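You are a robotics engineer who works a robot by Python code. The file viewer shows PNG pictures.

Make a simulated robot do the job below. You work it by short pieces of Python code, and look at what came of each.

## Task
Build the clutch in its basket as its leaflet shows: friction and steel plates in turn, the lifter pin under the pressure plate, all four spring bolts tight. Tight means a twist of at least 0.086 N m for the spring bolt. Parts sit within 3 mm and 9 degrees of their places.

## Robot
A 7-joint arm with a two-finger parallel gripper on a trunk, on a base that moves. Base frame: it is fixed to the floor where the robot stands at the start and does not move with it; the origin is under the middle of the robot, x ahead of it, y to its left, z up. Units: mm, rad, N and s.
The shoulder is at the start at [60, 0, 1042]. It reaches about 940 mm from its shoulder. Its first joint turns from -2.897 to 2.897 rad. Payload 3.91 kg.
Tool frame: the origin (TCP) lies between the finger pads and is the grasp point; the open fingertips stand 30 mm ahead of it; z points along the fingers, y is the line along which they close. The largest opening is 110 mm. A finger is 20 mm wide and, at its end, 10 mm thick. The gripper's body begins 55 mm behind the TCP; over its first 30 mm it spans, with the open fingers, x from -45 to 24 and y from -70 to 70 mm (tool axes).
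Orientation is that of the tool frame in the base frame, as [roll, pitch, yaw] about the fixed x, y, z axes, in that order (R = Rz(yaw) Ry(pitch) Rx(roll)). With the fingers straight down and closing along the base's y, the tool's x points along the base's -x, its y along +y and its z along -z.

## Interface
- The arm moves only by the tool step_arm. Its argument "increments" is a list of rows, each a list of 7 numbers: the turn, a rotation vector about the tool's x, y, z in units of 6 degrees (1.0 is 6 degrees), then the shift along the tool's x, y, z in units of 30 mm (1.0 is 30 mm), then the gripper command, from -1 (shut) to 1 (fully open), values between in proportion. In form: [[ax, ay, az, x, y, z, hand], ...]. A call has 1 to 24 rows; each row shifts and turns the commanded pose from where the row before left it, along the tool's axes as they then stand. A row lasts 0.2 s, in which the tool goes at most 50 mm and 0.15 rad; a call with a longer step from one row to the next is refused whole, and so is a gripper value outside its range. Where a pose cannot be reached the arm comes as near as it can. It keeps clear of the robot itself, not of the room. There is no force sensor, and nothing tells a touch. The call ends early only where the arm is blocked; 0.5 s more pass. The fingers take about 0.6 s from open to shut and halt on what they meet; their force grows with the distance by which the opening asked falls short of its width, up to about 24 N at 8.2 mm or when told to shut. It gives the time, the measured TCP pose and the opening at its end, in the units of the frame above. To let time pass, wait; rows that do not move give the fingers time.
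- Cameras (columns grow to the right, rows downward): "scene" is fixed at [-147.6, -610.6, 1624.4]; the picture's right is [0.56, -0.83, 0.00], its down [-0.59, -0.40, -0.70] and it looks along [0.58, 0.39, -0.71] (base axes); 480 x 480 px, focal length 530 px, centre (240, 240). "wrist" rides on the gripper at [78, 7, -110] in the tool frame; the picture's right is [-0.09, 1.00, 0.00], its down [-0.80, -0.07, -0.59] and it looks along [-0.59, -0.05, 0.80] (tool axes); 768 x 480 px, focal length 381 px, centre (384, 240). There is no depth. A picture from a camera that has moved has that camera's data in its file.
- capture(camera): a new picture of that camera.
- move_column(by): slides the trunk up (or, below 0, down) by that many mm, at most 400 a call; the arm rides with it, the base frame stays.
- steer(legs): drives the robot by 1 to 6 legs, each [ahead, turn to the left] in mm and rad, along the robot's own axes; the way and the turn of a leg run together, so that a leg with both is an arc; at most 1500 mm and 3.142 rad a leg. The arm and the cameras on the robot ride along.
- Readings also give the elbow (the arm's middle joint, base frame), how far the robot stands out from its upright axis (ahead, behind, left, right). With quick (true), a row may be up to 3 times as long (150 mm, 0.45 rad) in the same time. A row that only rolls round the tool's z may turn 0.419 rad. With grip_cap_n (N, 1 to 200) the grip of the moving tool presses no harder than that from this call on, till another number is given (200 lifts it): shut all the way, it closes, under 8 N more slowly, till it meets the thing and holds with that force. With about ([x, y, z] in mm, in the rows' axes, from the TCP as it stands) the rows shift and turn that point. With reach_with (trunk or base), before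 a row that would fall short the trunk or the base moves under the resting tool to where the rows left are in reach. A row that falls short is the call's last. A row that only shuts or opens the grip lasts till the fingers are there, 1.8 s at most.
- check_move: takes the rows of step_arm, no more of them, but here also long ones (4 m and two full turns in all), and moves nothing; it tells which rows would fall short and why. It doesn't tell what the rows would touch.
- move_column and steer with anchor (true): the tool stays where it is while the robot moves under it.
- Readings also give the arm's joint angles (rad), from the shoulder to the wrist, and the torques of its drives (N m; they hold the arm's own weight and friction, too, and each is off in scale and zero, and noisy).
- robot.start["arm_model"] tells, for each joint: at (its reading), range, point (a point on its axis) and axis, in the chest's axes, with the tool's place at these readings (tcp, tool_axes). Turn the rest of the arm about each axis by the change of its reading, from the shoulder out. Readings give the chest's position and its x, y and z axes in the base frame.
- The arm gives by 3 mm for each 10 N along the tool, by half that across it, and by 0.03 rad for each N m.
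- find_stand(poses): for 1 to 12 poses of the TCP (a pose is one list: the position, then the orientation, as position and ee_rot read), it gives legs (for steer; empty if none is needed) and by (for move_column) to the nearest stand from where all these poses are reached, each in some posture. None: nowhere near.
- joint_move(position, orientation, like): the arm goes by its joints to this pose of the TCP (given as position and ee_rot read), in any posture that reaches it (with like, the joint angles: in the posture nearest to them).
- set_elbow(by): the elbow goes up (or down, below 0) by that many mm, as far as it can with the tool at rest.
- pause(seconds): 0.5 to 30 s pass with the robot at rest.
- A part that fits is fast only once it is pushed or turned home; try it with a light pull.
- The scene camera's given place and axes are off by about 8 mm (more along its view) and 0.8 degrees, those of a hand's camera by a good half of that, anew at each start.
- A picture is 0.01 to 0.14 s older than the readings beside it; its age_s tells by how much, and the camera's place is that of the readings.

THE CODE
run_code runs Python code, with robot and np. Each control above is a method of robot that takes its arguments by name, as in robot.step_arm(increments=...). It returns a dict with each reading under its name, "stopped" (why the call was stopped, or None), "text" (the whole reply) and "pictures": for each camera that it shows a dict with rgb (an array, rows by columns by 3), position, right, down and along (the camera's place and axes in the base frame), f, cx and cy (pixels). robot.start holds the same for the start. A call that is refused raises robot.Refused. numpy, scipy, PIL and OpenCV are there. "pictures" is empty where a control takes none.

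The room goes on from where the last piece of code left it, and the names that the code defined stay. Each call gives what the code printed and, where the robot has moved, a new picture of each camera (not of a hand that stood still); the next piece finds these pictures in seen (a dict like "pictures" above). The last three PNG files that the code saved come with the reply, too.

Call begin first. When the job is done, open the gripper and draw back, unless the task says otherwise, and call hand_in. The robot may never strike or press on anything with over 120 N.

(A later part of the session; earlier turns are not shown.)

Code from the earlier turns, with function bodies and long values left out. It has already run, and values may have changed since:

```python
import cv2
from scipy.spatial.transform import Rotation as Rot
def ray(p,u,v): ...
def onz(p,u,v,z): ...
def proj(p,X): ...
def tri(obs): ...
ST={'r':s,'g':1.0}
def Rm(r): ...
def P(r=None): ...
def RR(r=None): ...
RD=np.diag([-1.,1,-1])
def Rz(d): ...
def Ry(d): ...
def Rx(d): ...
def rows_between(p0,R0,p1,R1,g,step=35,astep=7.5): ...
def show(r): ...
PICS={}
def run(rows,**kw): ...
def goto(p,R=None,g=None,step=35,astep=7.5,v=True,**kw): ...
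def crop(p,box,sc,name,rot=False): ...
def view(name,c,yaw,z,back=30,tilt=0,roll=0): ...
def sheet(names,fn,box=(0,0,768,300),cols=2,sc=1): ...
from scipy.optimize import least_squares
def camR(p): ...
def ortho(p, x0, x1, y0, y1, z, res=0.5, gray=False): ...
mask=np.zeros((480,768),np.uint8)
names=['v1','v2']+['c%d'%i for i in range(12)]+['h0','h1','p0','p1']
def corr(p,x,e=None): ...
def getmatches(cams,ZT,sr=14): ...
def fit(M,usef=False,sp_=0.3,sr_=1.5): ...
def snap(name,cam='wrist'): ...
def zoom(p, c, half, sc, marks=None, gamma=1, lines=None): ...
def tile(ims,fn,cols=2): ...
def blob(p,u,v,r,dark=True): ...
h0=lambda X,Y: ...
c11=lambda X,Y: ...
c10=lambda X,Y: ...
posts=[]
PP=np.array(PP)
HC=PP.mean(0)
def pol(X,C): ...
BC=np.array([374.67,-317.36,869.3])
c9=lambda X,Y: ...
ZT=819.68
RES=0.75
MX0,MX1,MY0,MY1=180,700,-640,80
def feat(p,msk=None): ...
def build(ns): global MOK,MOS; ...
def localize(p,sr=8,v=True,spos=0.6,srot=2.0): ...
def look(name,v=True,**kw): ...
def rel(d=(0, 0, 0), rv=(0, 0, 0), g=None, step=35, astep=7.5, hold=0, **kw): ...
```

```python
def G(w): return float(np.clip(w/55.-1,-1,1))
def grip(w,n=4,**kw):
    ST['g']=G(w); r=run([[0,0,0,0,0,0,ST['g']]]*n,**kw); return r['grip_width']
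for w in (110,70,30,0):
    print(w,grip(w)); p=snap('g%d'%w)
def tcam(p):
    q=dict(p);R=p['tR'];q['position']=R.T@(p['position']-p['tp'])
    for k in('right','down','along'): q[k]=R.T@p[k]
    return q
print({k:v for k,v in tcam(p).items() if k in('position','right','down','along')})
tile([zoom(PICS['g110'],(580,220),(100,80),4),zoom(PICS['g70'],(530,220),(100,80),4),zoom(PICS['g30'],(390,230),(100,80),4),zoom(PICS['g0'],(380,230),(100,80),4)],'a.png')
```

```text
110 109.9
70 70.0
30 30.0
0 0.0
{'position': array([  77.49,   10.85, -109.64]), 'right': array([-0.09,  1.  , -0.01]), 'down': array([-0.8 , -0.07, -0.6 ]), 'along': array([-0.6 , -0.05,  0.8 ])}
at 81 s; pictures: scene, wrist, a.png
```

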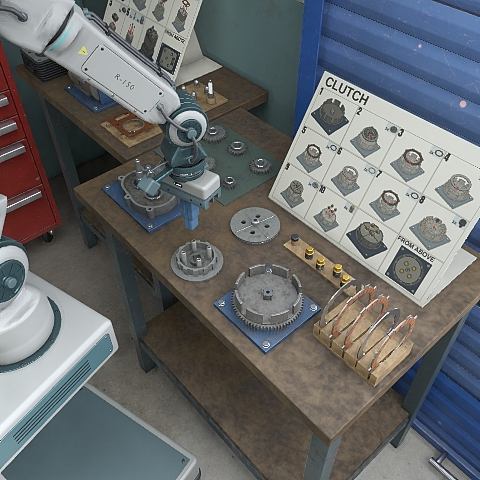

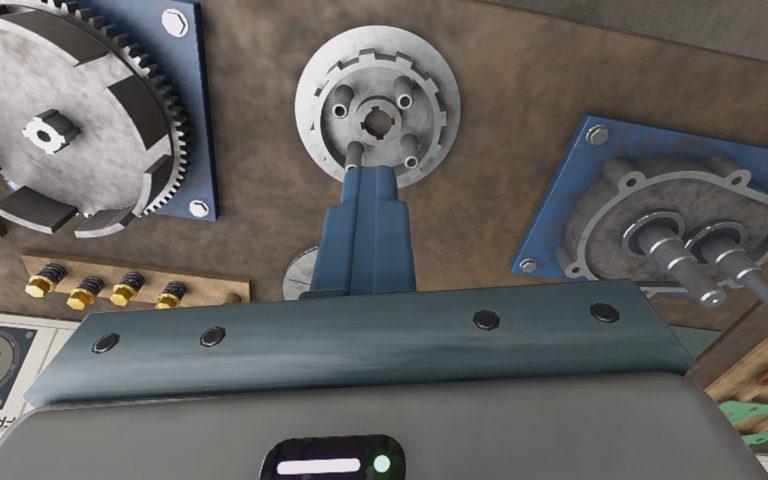

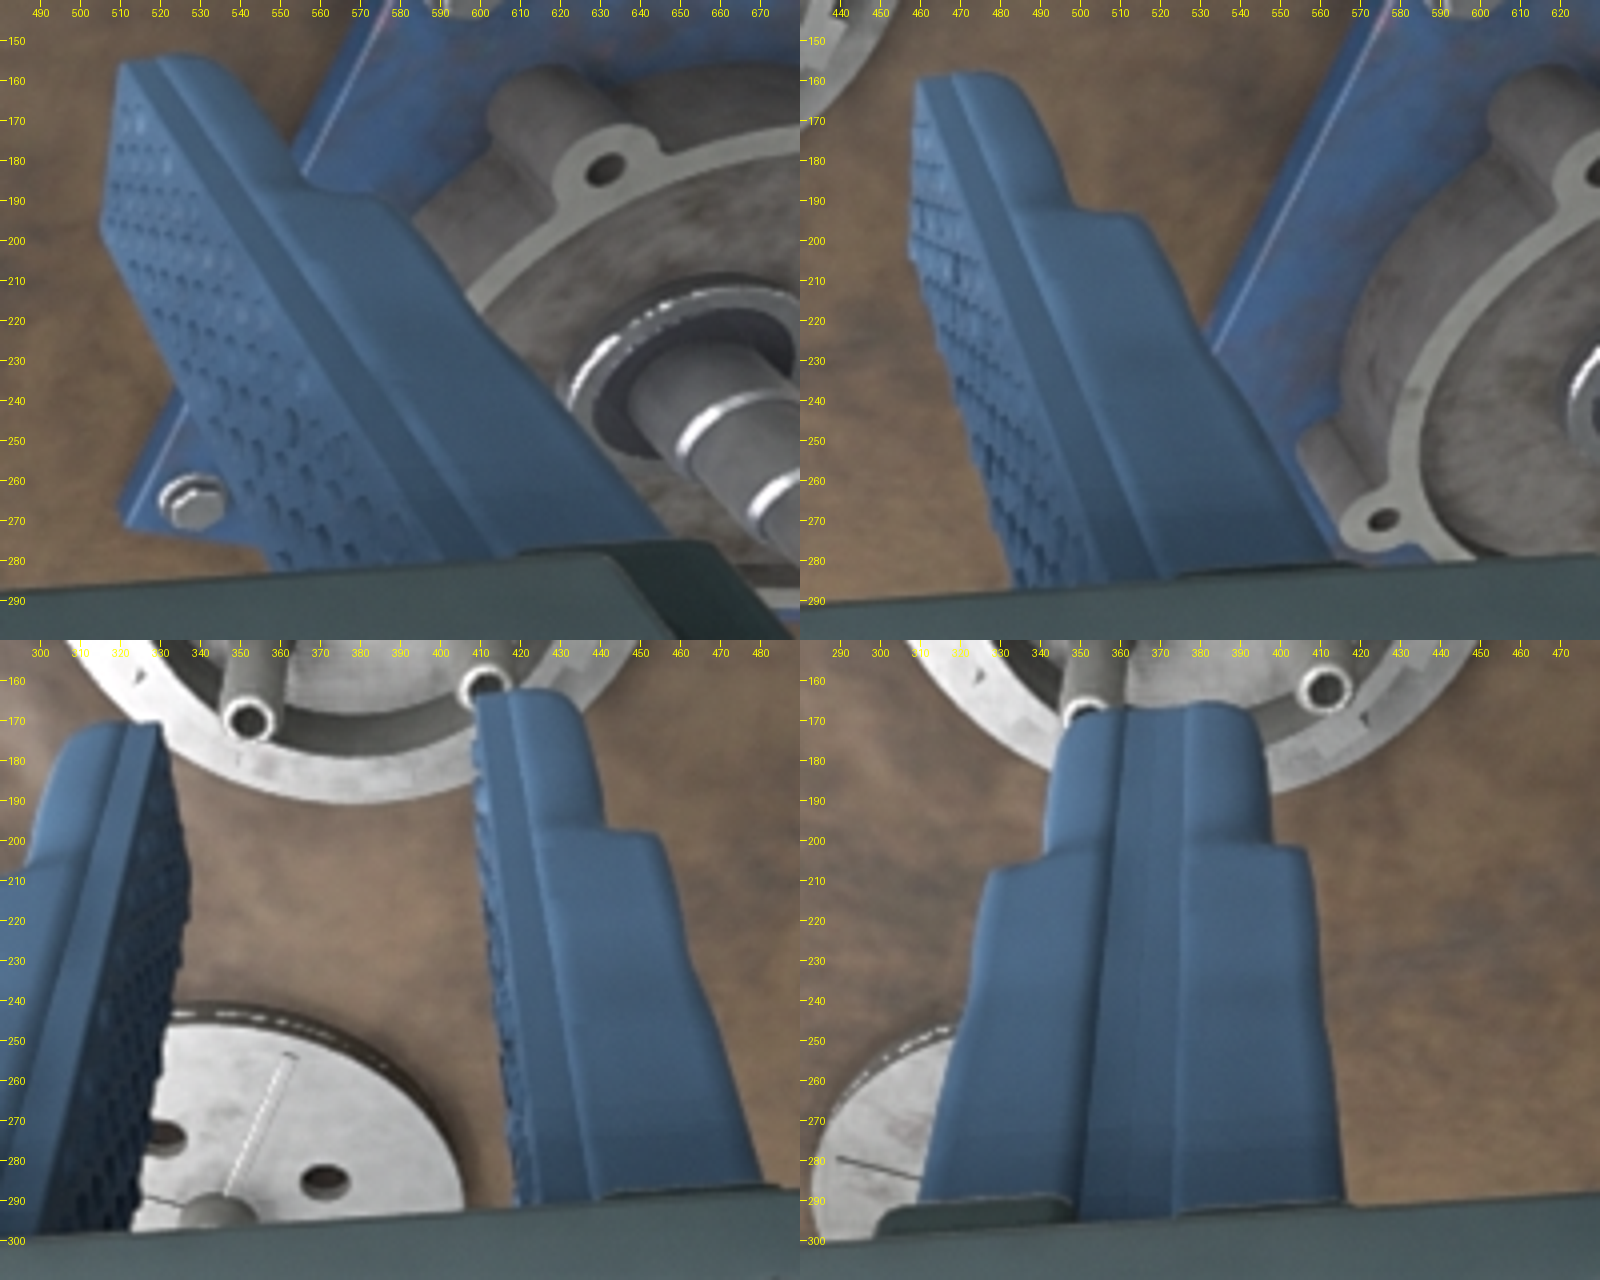

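```python
TC=tcam(PICS['g0'])
def onax(p,u,v,ax,val):
    o,d=ray(p,u,v);return o+d*(val-o[ax])/d[ax]
print('pad corner',onax(TC,510,155.5,1,55),onax(TC,505,198,1,55),onax(TC,233.5,178.5,1,-55),onax(TC,247,217,1,-55))
for q in [(368,167),(393,169),(398,200),(407,202),(410,235),(416,290),(345,172),(341,203),(327,208),(322,240),(310,290)]: print(q,onax(TC,*q,0,9.5))
tile([zoom(PICS['r1'],(400,170),(100,120),6)],'a.png',1)
tile([zoom(PICS['r3'],(345,115),(115,115),6)],'b.png',1)
tile([zoom(PICS['r0'],(360,130),(110,110),6)],'c.png',1)
```

```text
pad corner [10.43 55.   29.36] [-8.89 55.   29.48] [ 11.31 -55.    27.95] [ -6.92 -55.    27.5 ]
(368, 167) [ 9.5  -1.05 31.79]
(393, 169) [ 9.5   9.01 28.11]
(398, 200) [ 9.5  10.17  4.08]
(407, 202) [ 9.5  13.18  2.29]
(410, 235) [  9.5   13.06 -16.84]
(416, 290) [  9.5   13.16 -40.37]
(345, 172) [  9.5  -10.23  29.03]
(341, 203) [ 9.5  -9.8   5.14]
(327, 208) [  9.5  -14.45   2.54]
(322, 240) [  9.5  -13.86 -15.99]
(310, 290) [  9.5  -14.27 -37.71]
at 81 s; pictures: a.png, b.png, c.png
```

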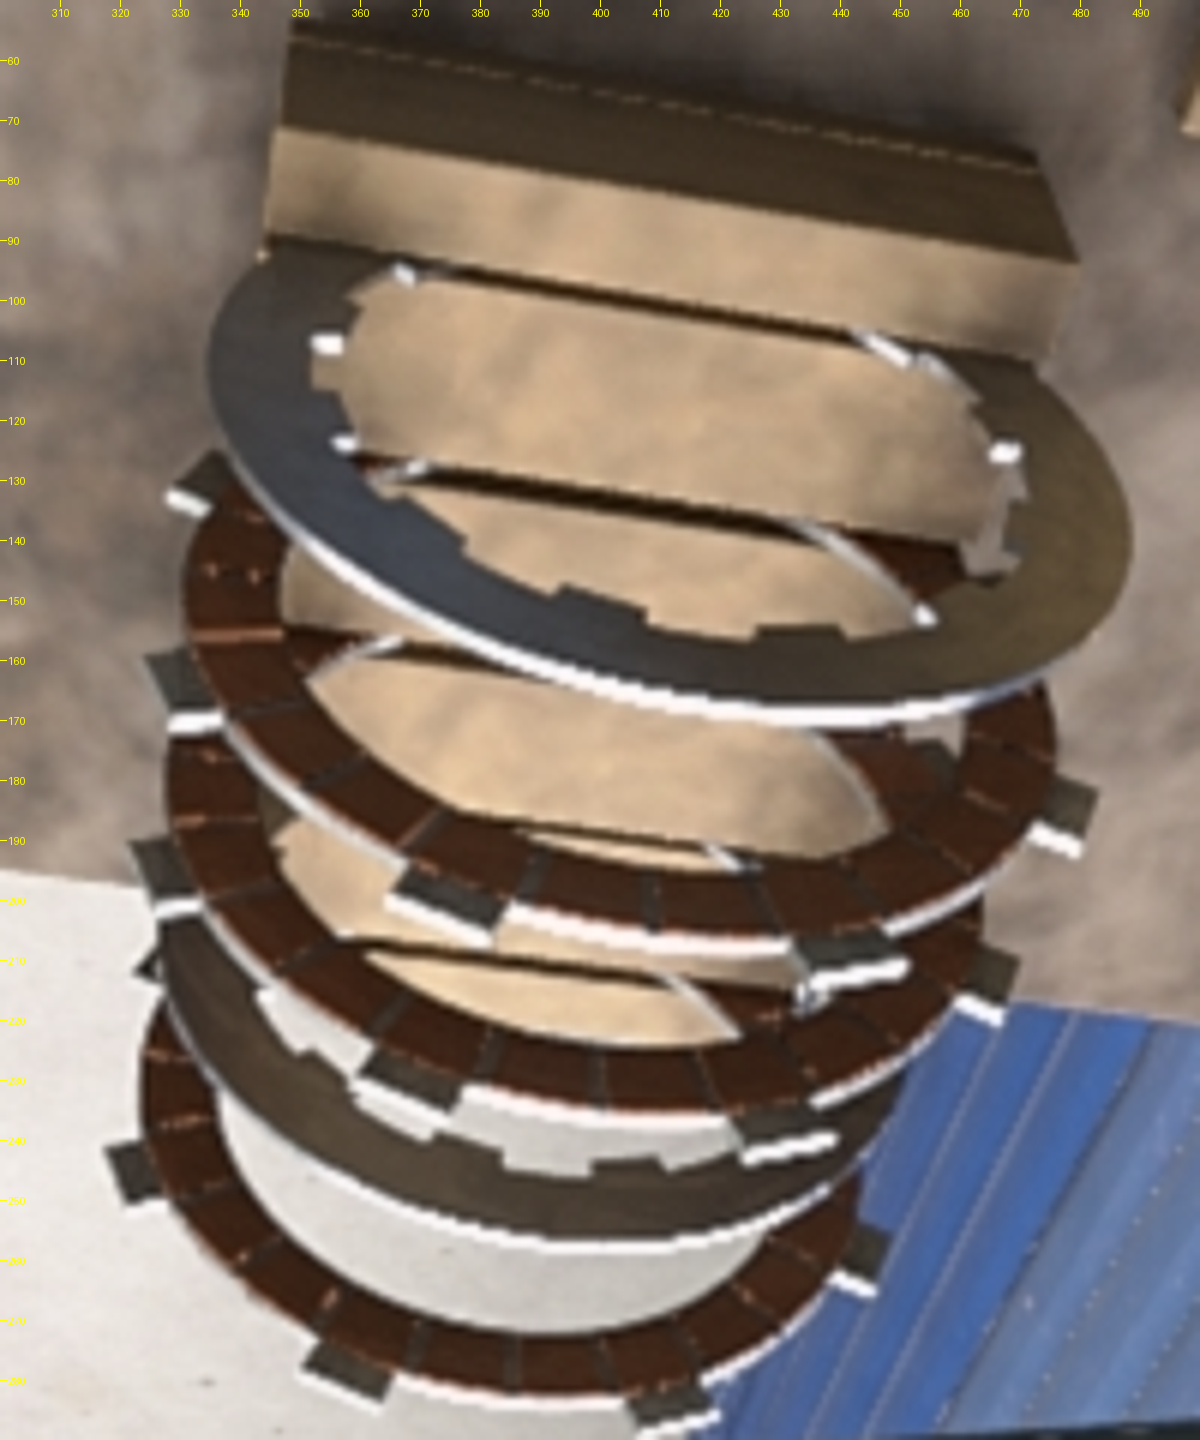

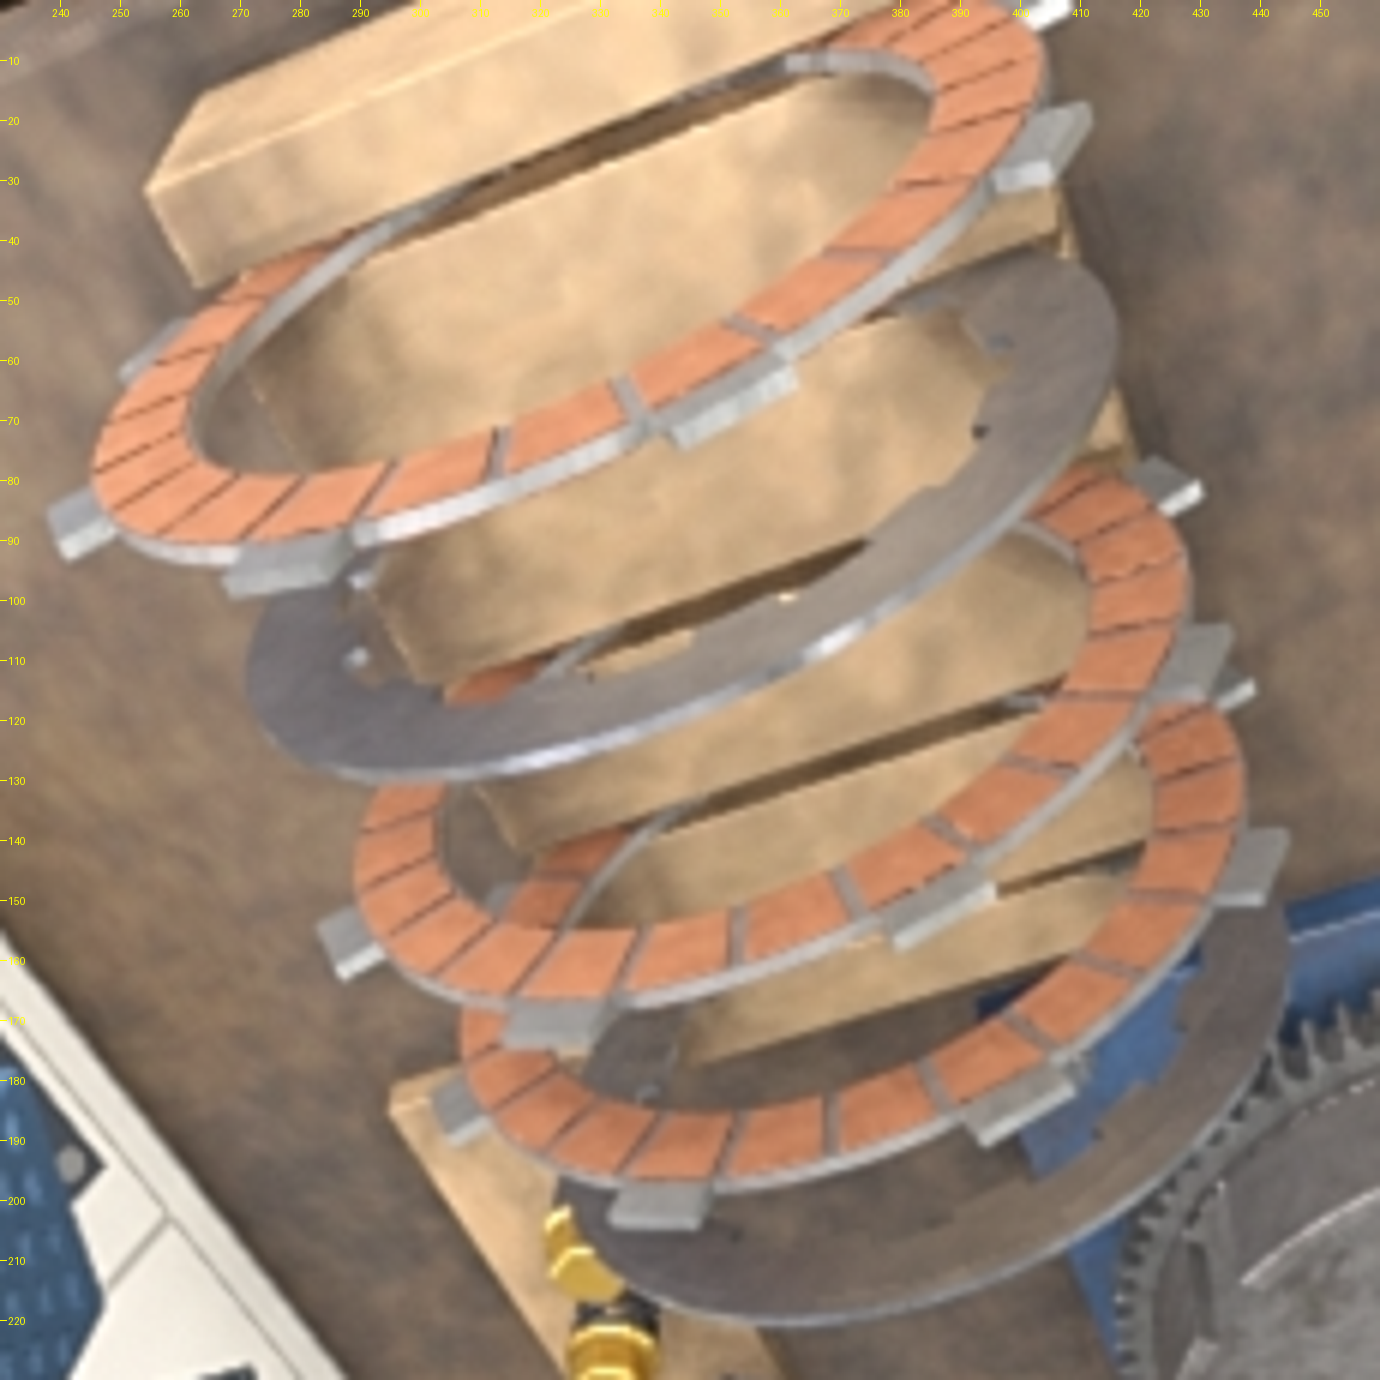

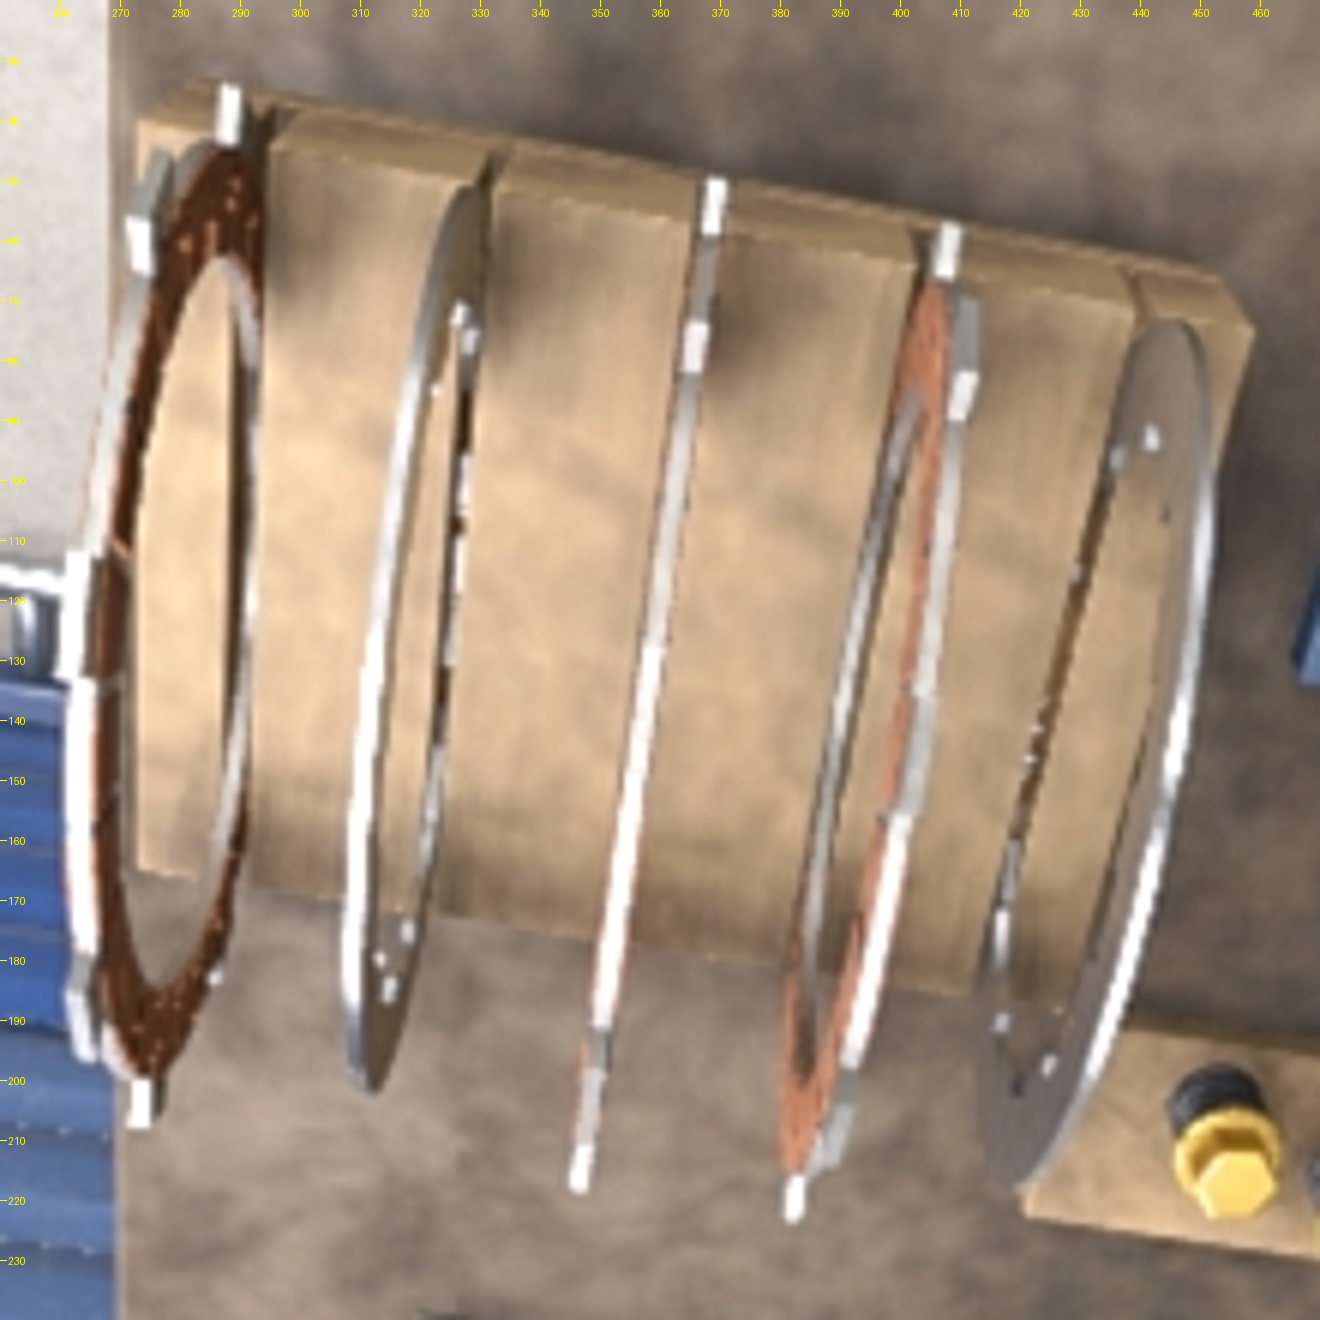

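```python
r1=lambda X,Y:(PICS['r1'],300+X/6,50+Y/6)
r0=lambda X,Y:(PICS['r0'],250+X/6,20+Y/6)
r3=lambda X,Y:(PICS['r3'],230+X/6,Y/6)
A,e=tri([r1(275,127),r0(1255,328)]);print(A,e)
B,e=tri([r0(139,868),r3(145,190)]);print(B,e)
zt=(A[2]+B[2])/2
C=onz(*r0(139,120),zt);D=onz(*r1(1080,262),zt);print(C,D)
RC=(A+B+C+D)/4;ax=(A-C)+(D-B);print('rack',RC,np.degrees(np.arctan2(ax[1],ax[0])),np.linalg.norm(A-C),np.linalg.norm(A-D))
RB=Rz(-15.1)  # bench axes: columns u (depth), v (left), z
def rk(X): return RB.T@(X-np.array([RC[0],RC[1],0]))
for q in [(258,143),(482,180),(710,226),(930,268),(1139,308)]: print('slot',rk(onz(*r0(*q),zt)))
for nm,a in [('F3 tab',[r0(612,1030),r1(836,1137),r3(505,1043)]),('F3 tab',[r0(655,645),r1(355,1090),r3(997,890)]),('F3 tab',[r0(690,372),r1(158,912)]),('F1 tab',[r0(72,550),r3(797,378)]),('F4 tab',[r0(852,1068),r1(908,965),r3(610,1223)])]:
    X,e=tri(a);print(nm,rk(X),np.array(e).ravel())
```

```text
[ 368.11 -417.15  853.23] [array([0.1, 0. ]), array([0.1, 0. ])]
[ 427.89 -577.86  852.6 ] [array([-0. , -0.1]), array([-0.1,  0.2])]
[ 331.82 -551.57  852.92] [ 463.85 -442.8   852.92]
rack [ 397.92 -497.34  852.92] 74.99102583804715 139.2372792178182 99.11968353423883
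slot [-49.59 -55.38 852.92]
slot [-50.1  -28.3  852.92]
slot [-49.69  -0.09 852.92]
slot [-49.55  27.69 852.92]
slot [-49.41  54.62 852.92]
F3 tab [ 25.66   0.51 936.39] [-2.6 11.  -4.4 -3.6  4.6 -3. ]
F3 tab [-28.67  -0.12 939.84] [-0.6  0.3 -0.4 -0.4 -0.2  0.5]
F3 tab [-51.02   0.67 916.37] [ 1.7 -3.5  2.8  1.6]
F1 tab [-28.93 -56.14 940.3 ] [-0.  -0.  -0.1  0.1]
F4 tab [ 25.93  28.38 936.53] [-2.5 10.9 -4.5 -3.6  4.5 -3.1]
at 81 s; pictures: none, as the robot has not moved
```

```python
from scipy.ndimage import map_coordinates
def arc(r,a0,a1,z,n):
    a=np.radians(a0+(a1-a0)*(np.arange(n)+.5)/n)
    return np.c_[r*np.cos(a),r*np.sin(a),np.full(n,z)],np.c_[-np.sin(a),np.cos(a),np.zeros(n)]
def seg(p,q,n):
    p=np.array(p,float);q=np.array(q,float);t=((np.arange(n)+.5)/n)[:,None]
    return p+(q-p)*t,np.tile((q-p)/np.linalg.norm(q-p),(n,1))
def rotc(parts,ang):
    R=Rz(ang);return [(a@R.T,b@R.T) for a,b in parts]
def cat(parts): return np.vstack([a for a,b in parts]),np.vstack([b for a,b in parts])
def toothring(r0,r1,w,N,z,na=6,nt=3,ns=2):
    # teeth of width w from radius r0 (root) to r1 (tip)
    ha=np.degrees(np.arcsin(w/2/r0));xr=np.sqrt(r0**2-w*w/4);xa=xr+(r1-xr)*.25;xb=xr+(r1-xr)*.8
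    u=[arc(r0,ha+2,360/N-ha-2,z,na),seg([r1,-w*.35,z],[r1,w*.35,z],nt),seg([xa,w/2,z],[xb,w/2,z],ns),seg([xa,-w/2,z],[xb,-w/2,z],ns)]
    out=[]
    for k in range(N): out+=rotc(u,360/N*k)
    return out
def fr_model(z,ro=54,ri=43.5,rt=59.5,w=11): return cat(toothring(ro,rt,w,8,z,8,3,3)+[arc(ri,0,360,z,72)])
def st_model(z,ro=53.5,ri=43,rt=40,w=10): return cat(toothring(ri,rt,w,12,z,3,3,2)+[arc(ro,0,360,z,90)])
def edgefit(fn,x0,pics,prior=None,srs=(4,3,2,1.5,1.5),masks=None,v=True,thr=4):
    x=np.array(x0,float)
    ims=[cv2.GaussianBlur(p['rgb'].astype(np.float32),(0,0),0.6) for p in pics]
    for sr in srs:
        data=[]
        for k,p in enumerate(pics):
            X,T=fn(x,p);uv=proj(p,X);t=proj(p,X+T*.1)-uv;t/=np.linalg.norm(t,axis=1)[:,None]+1e-9;n=np.c_[-t[:,1],t[:,0]]
            ss=np.arange(-sr-.5,sr+.51,.25);q=uv[:,None]+n[:,None]*ss[None,:,None]-.5
            prof=np.stack([map_coordinates(ims[k][...,c],[q[...,1],q[...,0]],order=1,mode='nearest') for c in range(3)],-1)
            gr=np.linalg.norm(prof[:,4:]-prof[:,:-4],axis=-1)/1.7;s2=ss[2:-2]
            i=np.argmax(gr*np.exp(-.5*(s2/sr)**2),1);ar=np.arange(len(i))
            for _ in range(3):
                ip=np.minimum(i+1,len(s2)-1);im_=np.maximum(i-1,0)
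                i=np.where(gr[ar,ip]>gr[ar,i],ip,np.where(gr[ar,im_]>gr[ar,i],im_,i))
            m=(mask if masks is None else masks[k])
            ok=(i>0)&(i<len(s2)-1)&(gr[ar,i]>thr)&(uv[:,0]>3)&(uv[:,0]<p['rgb'].shape[1]-4)&(uv[:,1]>3)&(uv[:,1]<476)
            ok&=m[np.clip(uv[:,1].astype(int),0,479),np.clip(uv[:,0].astype(int),0,m.shape[1]-1)]>0
            data.append((ok,uv+n*s2[i][:,None],n,np.minimum(1,gr[ar,i]/20)**.5))
        def res(x):
            out=[]
            for p,(ok,tg,n,w) in zip(pics,data):
                r=((proj(p,fn(x,p)[0])-tg)*n).sum(1)[ok]/max(.35,sr/5)
                out.append(w[ok]*np.sign(r)*np.sqrt(np.log1p(r*r)))
            if prior is not None: out.append((x-x0)/prior)
            return np.concatenate(out)
        o=least_squares(res,x,diff_step=None,x_scale=1.0);x=o.x
    if v:
        C=np.linalg.pinv(o.jac.T@o.jac);print('fit',x,'sd',np.sqrt(np.diag(C)),'n',len(o.fun),'med',round(np.median(np.abs(o.fun))*.35,2))
    return x
def rackpose(x):
    # x: u,v,z, lean(deg about u), yaw(deg), phase ; ring local z = +v
    R=RB@Rz(x[4])@Rx(x[3])@np.array([[1,0,0],[0,0,1],[0,-1,0.]])@Rz(x[5])
    return np.array([RC[0],RC[1],0])+RB@x[:3],R
def ringfn(kind,posefn,free=False):
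    def fn(x,p):
        c,R=posefn(x);side=np.sign((p['position']-c)@R[:,2])
        t=TH[kind]
        X,T=(fr_model if kind=='F' else st_model)(side*t/2,*(x[6:10] if free else DIM[kind]))
        return X@R.T+c,T@R.T
    return fn
TH={'F':3.0,'S':2.0};DIM={'F':(54,43.5,59.5,11),'S':(53.5,43,40,10)}
xs=edgefit(ringfn('S',rackpose,True),[0,55,884,0,0,0,53.5,43,40,10],[PICS[n] for n in ['r1','c6','c10','c0']],prior=np.array([5,3,5,3,2,20,2,2,2,2]),srs=(6,5,4,3,2,1.5,1.5))
xf=edgefit(ringfn('F',rackpose,True),[0,-55.5,887,0,0,22.5,54,43.5,59.5,11],[PICS[n] for n in ['r3','r1','r0']],prior=np.array([5,3,5,3,2,20,2,2,2,2]),srs=(6,5,4,3,2,1.5,1.5))
ims=[]
for n,xx,k in [('r1',xs,'S'),('c6',xs,'S'),('r3',xf,'F'),('r1',xf,'F')]:
    p=PICS[n];X=ringfn(k,rackpose,True)(xx,p)[0];ims.append(zoom(p,proj(p,X).mean(0),(100,90),4,marks=X))
tile(ims,'a.png')
```

```text
fit [ -0.01  55.62 882.04  -0.11  -0.12  -0.03  54.15  39.54  42.56  11.99] sd [0.03 0.05 0.07 0.05 0.04 0.07 0.03 0.04 0.04 0.08] n 446 med 0.22
fit [ -0.34 -56.07 886.21  -0.26  -0.22  22.53  54.47  43.16  60.2   11.38] sd [0.04 0.03 0.06 0.04 0.03 0.07 0.05 0.05 0.09 0.13] n 460 med 0.23
at 81 s; pictures: a.png
```

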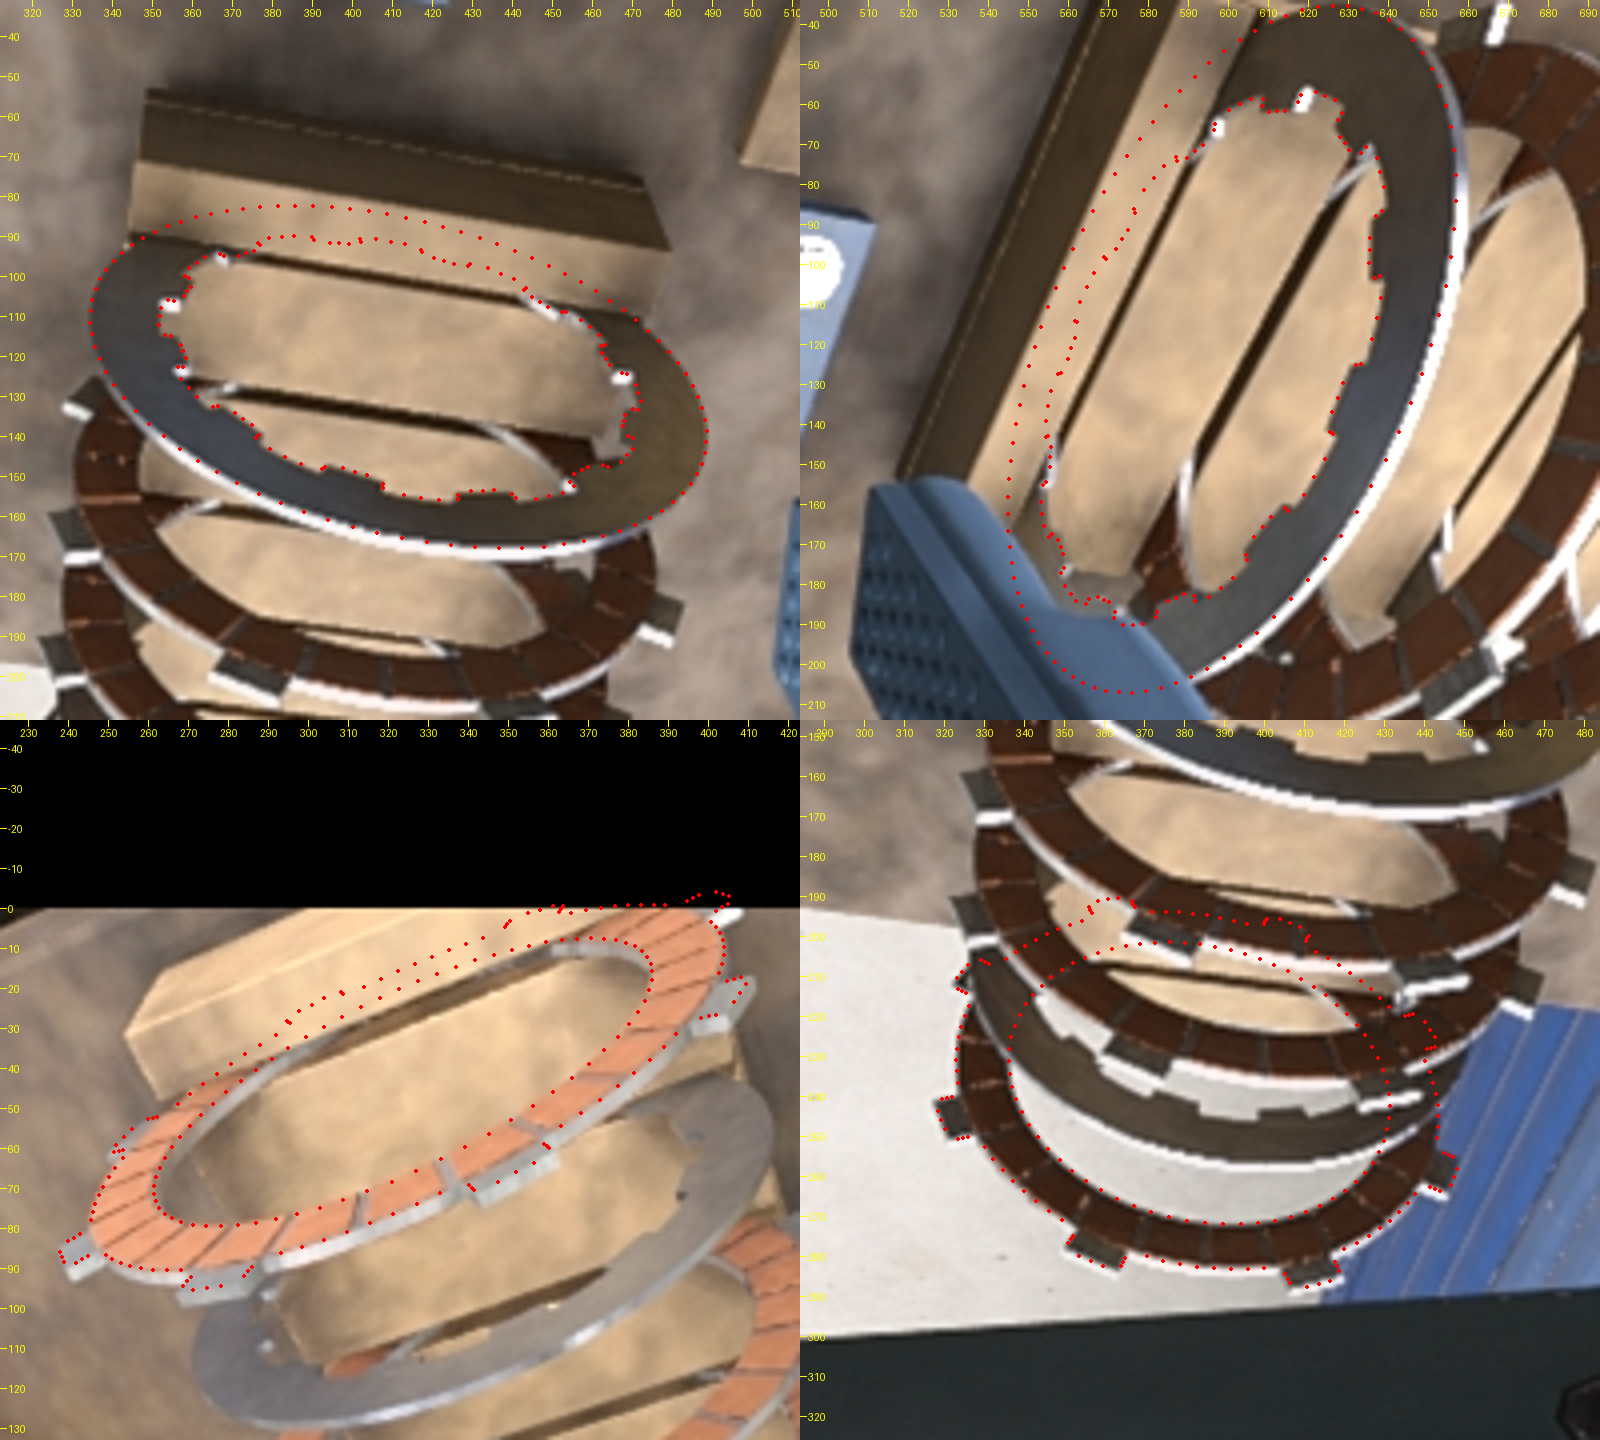

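```python
DIM={'F':(54.4,43.1,60.2,11.4),'S':(54.15,39.54,42.56,12.0)}
def rv(R1,R0): return np.degrees(Rot.from_matrix(R1@R0.T).as_rotvec())
def fine(p,R,tol=0.4,atol=0.25,n=4,gain=0.8,vis=True,v=True,**kw):
    p=np.array(p,float)
    for i in range(n+1):
        if vis: q=look('t',v=False);tp,tR=q['tp'],q['tR']
        else: tp,tR=P(),RR()
        e=p-tp;a=rv(R,tR)
        if (np.linalg.norm(e[:2])<tol and abs(e[2])<max(tol,.7) and np.abs(a).max()<atol) or i==n: break
        rel(e*gain,a*gain,hold=1,**kw)
    if v: print('fine',i,'at',tp,'err',-e,-a)
    return tp,tR
grip(100)
RH=Rz(2.9)@RD
goto([HC[0],HC[1],900],RH)
fine([HC[0],HC[1],900],RH)
goto([HC[0],HC[1],858],RH,step=15)
fine([HC[0],HC[1],858],RH)
```

```text
-> [397.4, -138.1, 901.6] err [ 0.14 -0.72  1.6 ] [ 0.1  -0.22 -0.  ] w 100.1 q [-0.042, 0.358, -0.49, 2.295, 0.328, 0.55, -0.754]
fine 4 at [ 394.88 -138.8   899.11] err [-2.38 -1.42 -0.89] [-0.21  0.2  -0.06]
-> [399.2, -137.1, 858.6] err [1.94 0.28 0.6 ] [ 0.16 -0.28 -0.  ] w 100.1 q [0.042, 0.463, -0.393, 2.307, 0.428, 0.435, -0.84]
fine 4 at [ 397.15 -137.8   858.33] err [-0.11 -0.41  0.33] [-0.07 -0.29  0.46]
at 89 s; pictures: scene, wrist
```

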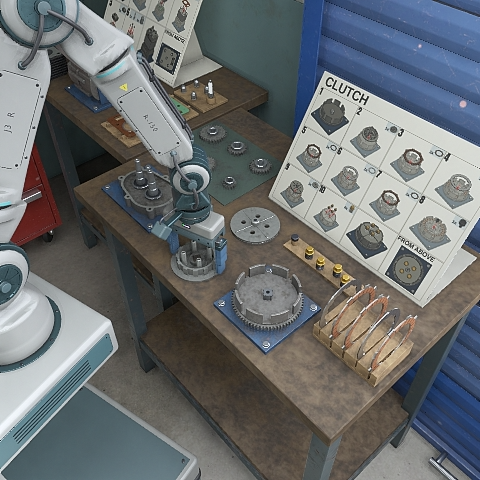

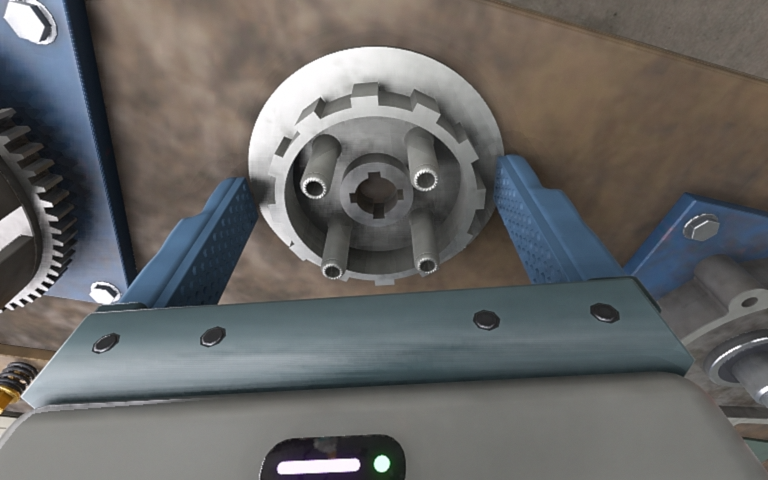

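```python
def hub_model(d=(53.5,3.8,35,39,42,9,19,10.6,15,8.5,10.4,4.6,25.9,36.4,3.0)):
    rf,zf,ri,rr,rt,w,zt,zb,rb,rh,rkey,wk,rp,zp,rph=d
    parts=[arc(rf,0,360,zf,60),arc(ri,0,360,zt,60)]+toothring(rr,rt,w,12,zt,2,3,1)+toothring(rh,rkey,wk,4,zb,5,2,2)
    for k in range(4):
        a,b=arc(rph,0,360,zp,14);parts+=rotc([(a+[rp,0,0],b)],45+90*k)
    return cat(parts)
def pose6(x): return np.array(x[:3]),Rot.from_rotvec([x[3],x[4],0],degrees=True).as_matrix()@Rz(x[5])
def posed(model):
    X,T=model
    def fn(x,p):
        c,R=pose6(x);return X@R.T+c,T@R.T
    return fn
d0=np.array((53.5,3.8,35,39,42,9,19,10.6,15,8.5,10.4,4.6,25.9,36.4,3.0))
PICS['h2']=look('h2')
def fn(x,p):
    X,T=hub_model(x[3:]);R=Rz(x[2]);return X@R.T+[x[0],x[1],ZT],T@R.T
xh=edgefit(fn,np.r_[HC[:2],2.9,d0],[PICS[n] for n in ['h2','h0','c11','c10','c0']],prior=np.ones(18),srs=(2,1.5,1.5,1.2))
HD=xh[3:];HUB=hub_model(HD)
tile([zoom(PICS['h2'],(375,165),(135,125),5,marks=fn(xh,0)[0])],'a.png',1)
print(grip(0,5,grip_cap_n=200))
rel((0,0,20),step=10)
rel((0,0,90))
p=look('hh')
```

```text
loc n 24 dTCP [0.22 0.18 0.23] drot(mrad) [-0.61 -0.11 -0.64] med 0.23
fit [ 397.15 -137.37    2.99   53.36    3.96   35.26   38.92   41.93    8.91   20.88   12.87   15.      8.7    10.83    4.82   25.91   36.5     2.72] sd [0.02 0.01 0.03 0.02 0.06 0.02 0.03 0.02 0.05 0.04 0.05 1.   0.02 0.04 0.06 0.02 0.04 0.02] n 1340 med 0.17
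83.8
loc n 55 dTCP [-0.24 -0.21 -0.12] drot(mrad) [-0.12  0.33 -1.43] med 0.23
at 92 s; pictures: scene, wrist, a.png
```

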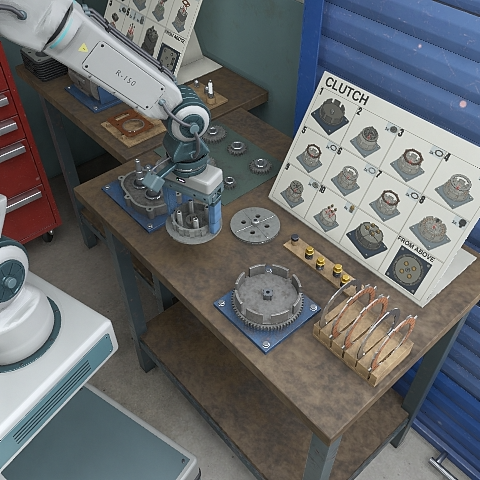

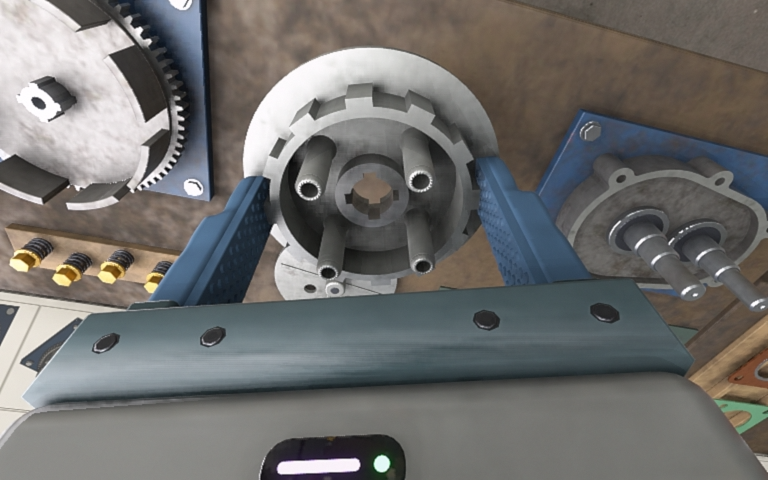

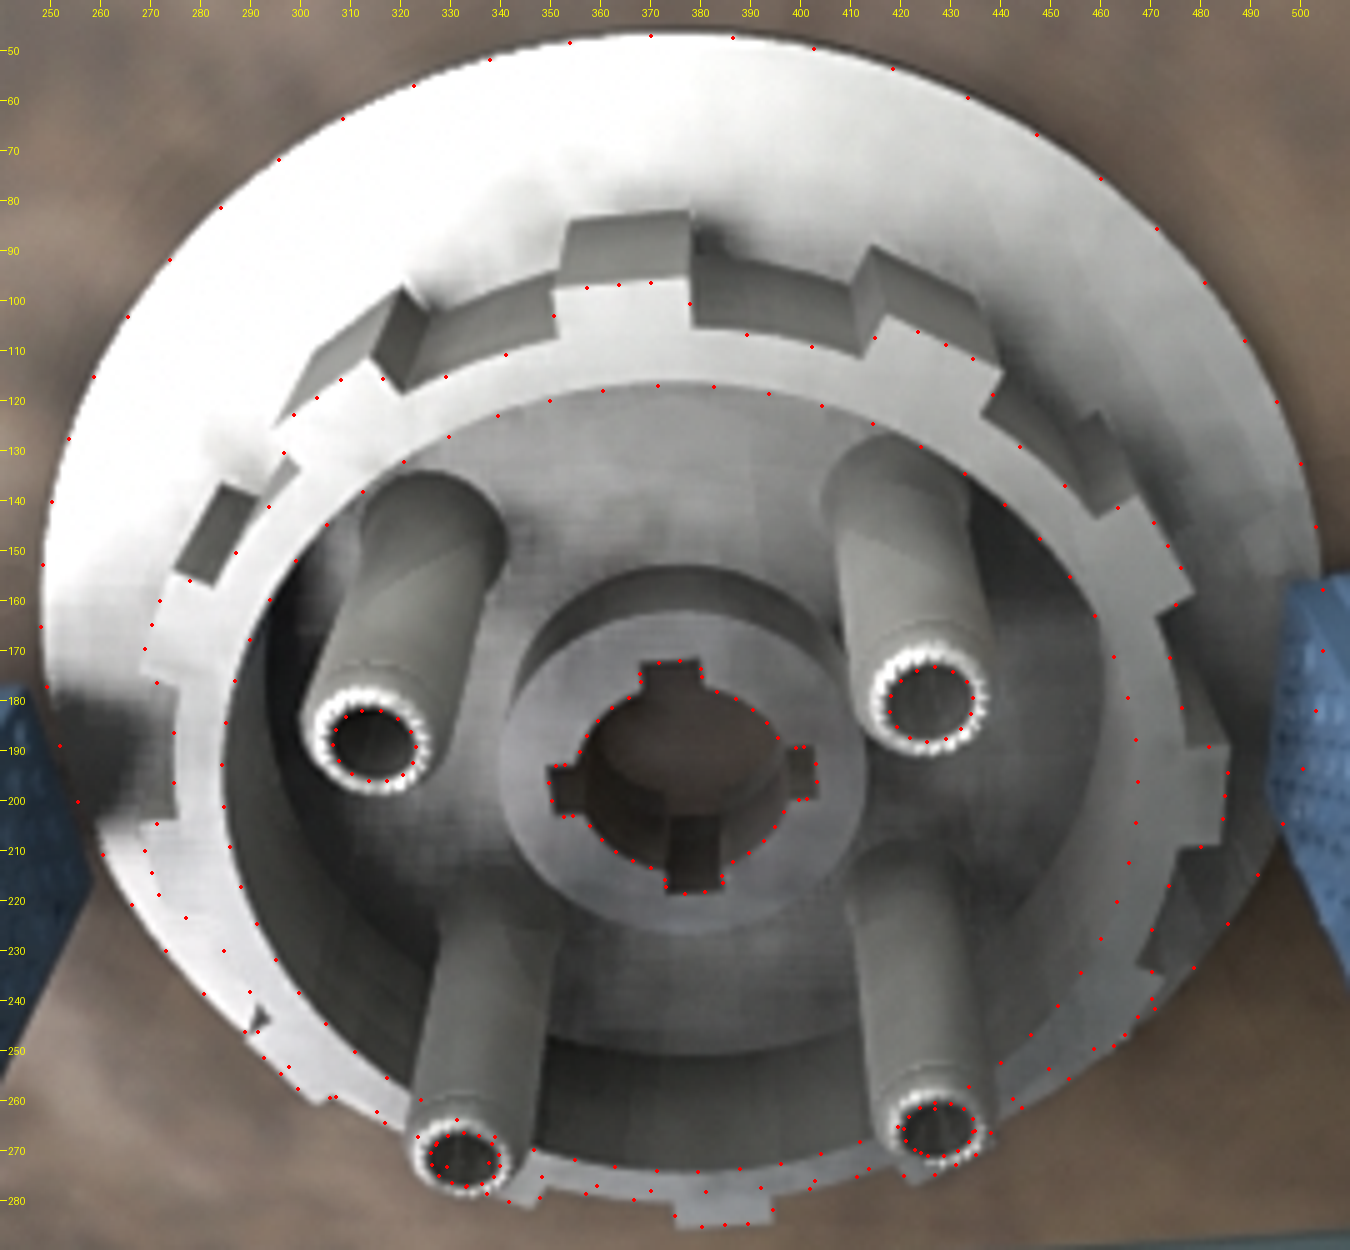

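```python
def basket_model(d=(880.3,56,60,13.5,869.3,8,10.4,4,3.2),shaft=True):
    zt,ri,ro,ws,zs,rs,rk_,wk,rh=d
    hi=np.degrees(np.arcsin(ws/2/ri));ho=np.degrees(np.arcsin(ws/2/ro))
    u=[arc(ri,hi+1,45-hi-1,zt,8),arc(ro,ho+1,45-ho-1,zt,8),seg([ri+.5,ws/2,zt],[ro-1.2,ws/2,zt],3),seg([ri+.5,-ws/2,zt],[ro-1.2,-ws/2,zt],3)]
    parts=[]
    for k in range(8): parts+=rotc(u,45*k)
    if shaft: parts+=toothring(rs,rk_,wk,4,zs,5,2,1)+[arc(rh,0,360,zs,12)]
    return cat(parts)
def fn(x,p):
    X,T=basket_model(x[3:]);R=Rz(x[2]);return X@R.T+[x[0],x[1],0],T@R.T
xb=edgefit(fn,np.r_[BC[:2],-15.1,880.3,56,60,13.5,869.3,8,10.4,4,3.2],[PICS[n] for n in ['c10','c9','c11','c8','c7','c2','c3','c6','c5','c1']],prior=np.ones(12),srs=(2,1.5,1.2,1.2))
BD=xb[3:];BC=np.array([xb[0],xb[1],0]);BA=xb[2]
def inhand(p,model,x0,**kw):
    # fit in a frame that is the base frame with the tool at the origin pointing down (RD)
    q=tcam(p)
    for k in('position','right','down','along'): q[k]=RD@q[k]
    x=edgefit(posed(model),x0,[q],**kw);return x,q
def gmask(w,extra=None):
    m=np.zeros((480,768),np.uint8);cv2.fillPoly(m,[np.array([(0,0),(767,0),(767,260),(650,270),(90,306),(0,310)])],1)
    for sg in(1,-1):
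        pts=[[x_,sg*(w/2+y_),z_] for x_ in(-11,11) for y_,z_ in((-.5,31),(10.8,31),(14.5,4),(14.5,-55),(-.5,-55))]
        cv2.fillConvexPoly(m,cv2.convexHull(np.round(proj(TC,np.array(pts))).astype(np.int32)),0)
    return m
xi,q=inhand(PICS['hh'],HUB,[0,0.4,-38.6,0,0,0],masks=[gmask(84)],prior=np.array([3,3,3,2,2,3]))
RB0=Rz(BA)@RD
goto([BC[0],BC[1],970],RB0)
for d in [(0,0,0),(1,0,0),(1,0,0),(-1,0,0),(-1,0,0),(0,1,0),(0,1,0),(0,-1,0),(0,-1,0)]:
    t0=ST['r']['time_s'];p0=P();r=rel(d);o=[P()-p0];t1=r['time_s']
    for k in range(2): r=robot.pause(seconds=0.5);ST['r']=r;o.append(P()-p0)
    print(d,round(t1-t0,2),*o)
```

```text
fit [ 374.65 -317.52  -15.26  880.16   55.85   60.18   13.61  869.28    8.53   10.51    4.      3.29] sd [0.01 0.01 0.02 0.03 0.02 0.01 0.03 0.05 0.02 0.04 0.08 0.03] n 2059 med 0.25
fit [ -0.02  -0.41 -36.65  -0.21   0.39  -0.43] sd [0.04 0.03 0.05 0.07 0.06 0.06] n 261 med 0.21
-> [375.4, -314.8, 971.9] err [0.75 2.72 1.9 ] [-0.08  0.26  0.27] w 83.8 q [0.239, 0.421, -0.672, 1.97, 0.339, 0.864, -0.831]
(0, 0, 0) 0.3 [ 0.2  0.1 -0.2] [ 0.3  0.2 -0.2] [ 0.3  0.1 -0.2]
(1, 0, 0) 0.6 [ 2.3 -2.9 -0.7] [ 2.1 -2.8 -0.7] [ 2.1 -2.8 -0.7]
(1, 0, 0) 0.5 [-0.9  1.6  0.5] [-0.9  1.6  0.4] [-0.9  1.6  0.4]
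(-1, 0, 0) 0.5 [ 1.3 -1.8  1.5] [-1.4  0.1 -1.1] [-1.4  0.  -1.1]
(-1, 0, 0) 0.5 [ 0.2 -1.8  0.3] [ 0.3 -1.8  0.4] [ 0.3 -1.8  0.4]
(0, 1, 0) 0.5 [ 0.5  2.6 -0.1] [ 0.4  2.5 -0.1] [ 0.4  2.5 -0.1]
(0, 1, 0) 0.5 [-1.1  0.2  0.8] [-1.   0.3  0.9] [-0.9  0.3  1.2]
(0, -1, 0) 0.6 [ 1.  -1.  -1.4] [ 1.  -1.  -1.4] [ 1.  -1.  -1.4]
(0, -1, 0) 0.6 [-0.2 -0.9  0.5] [-0.1 -0.8  0.5] [-0.1 -0.8  0.5]
at 107 s; pictures: scene, wrist
```

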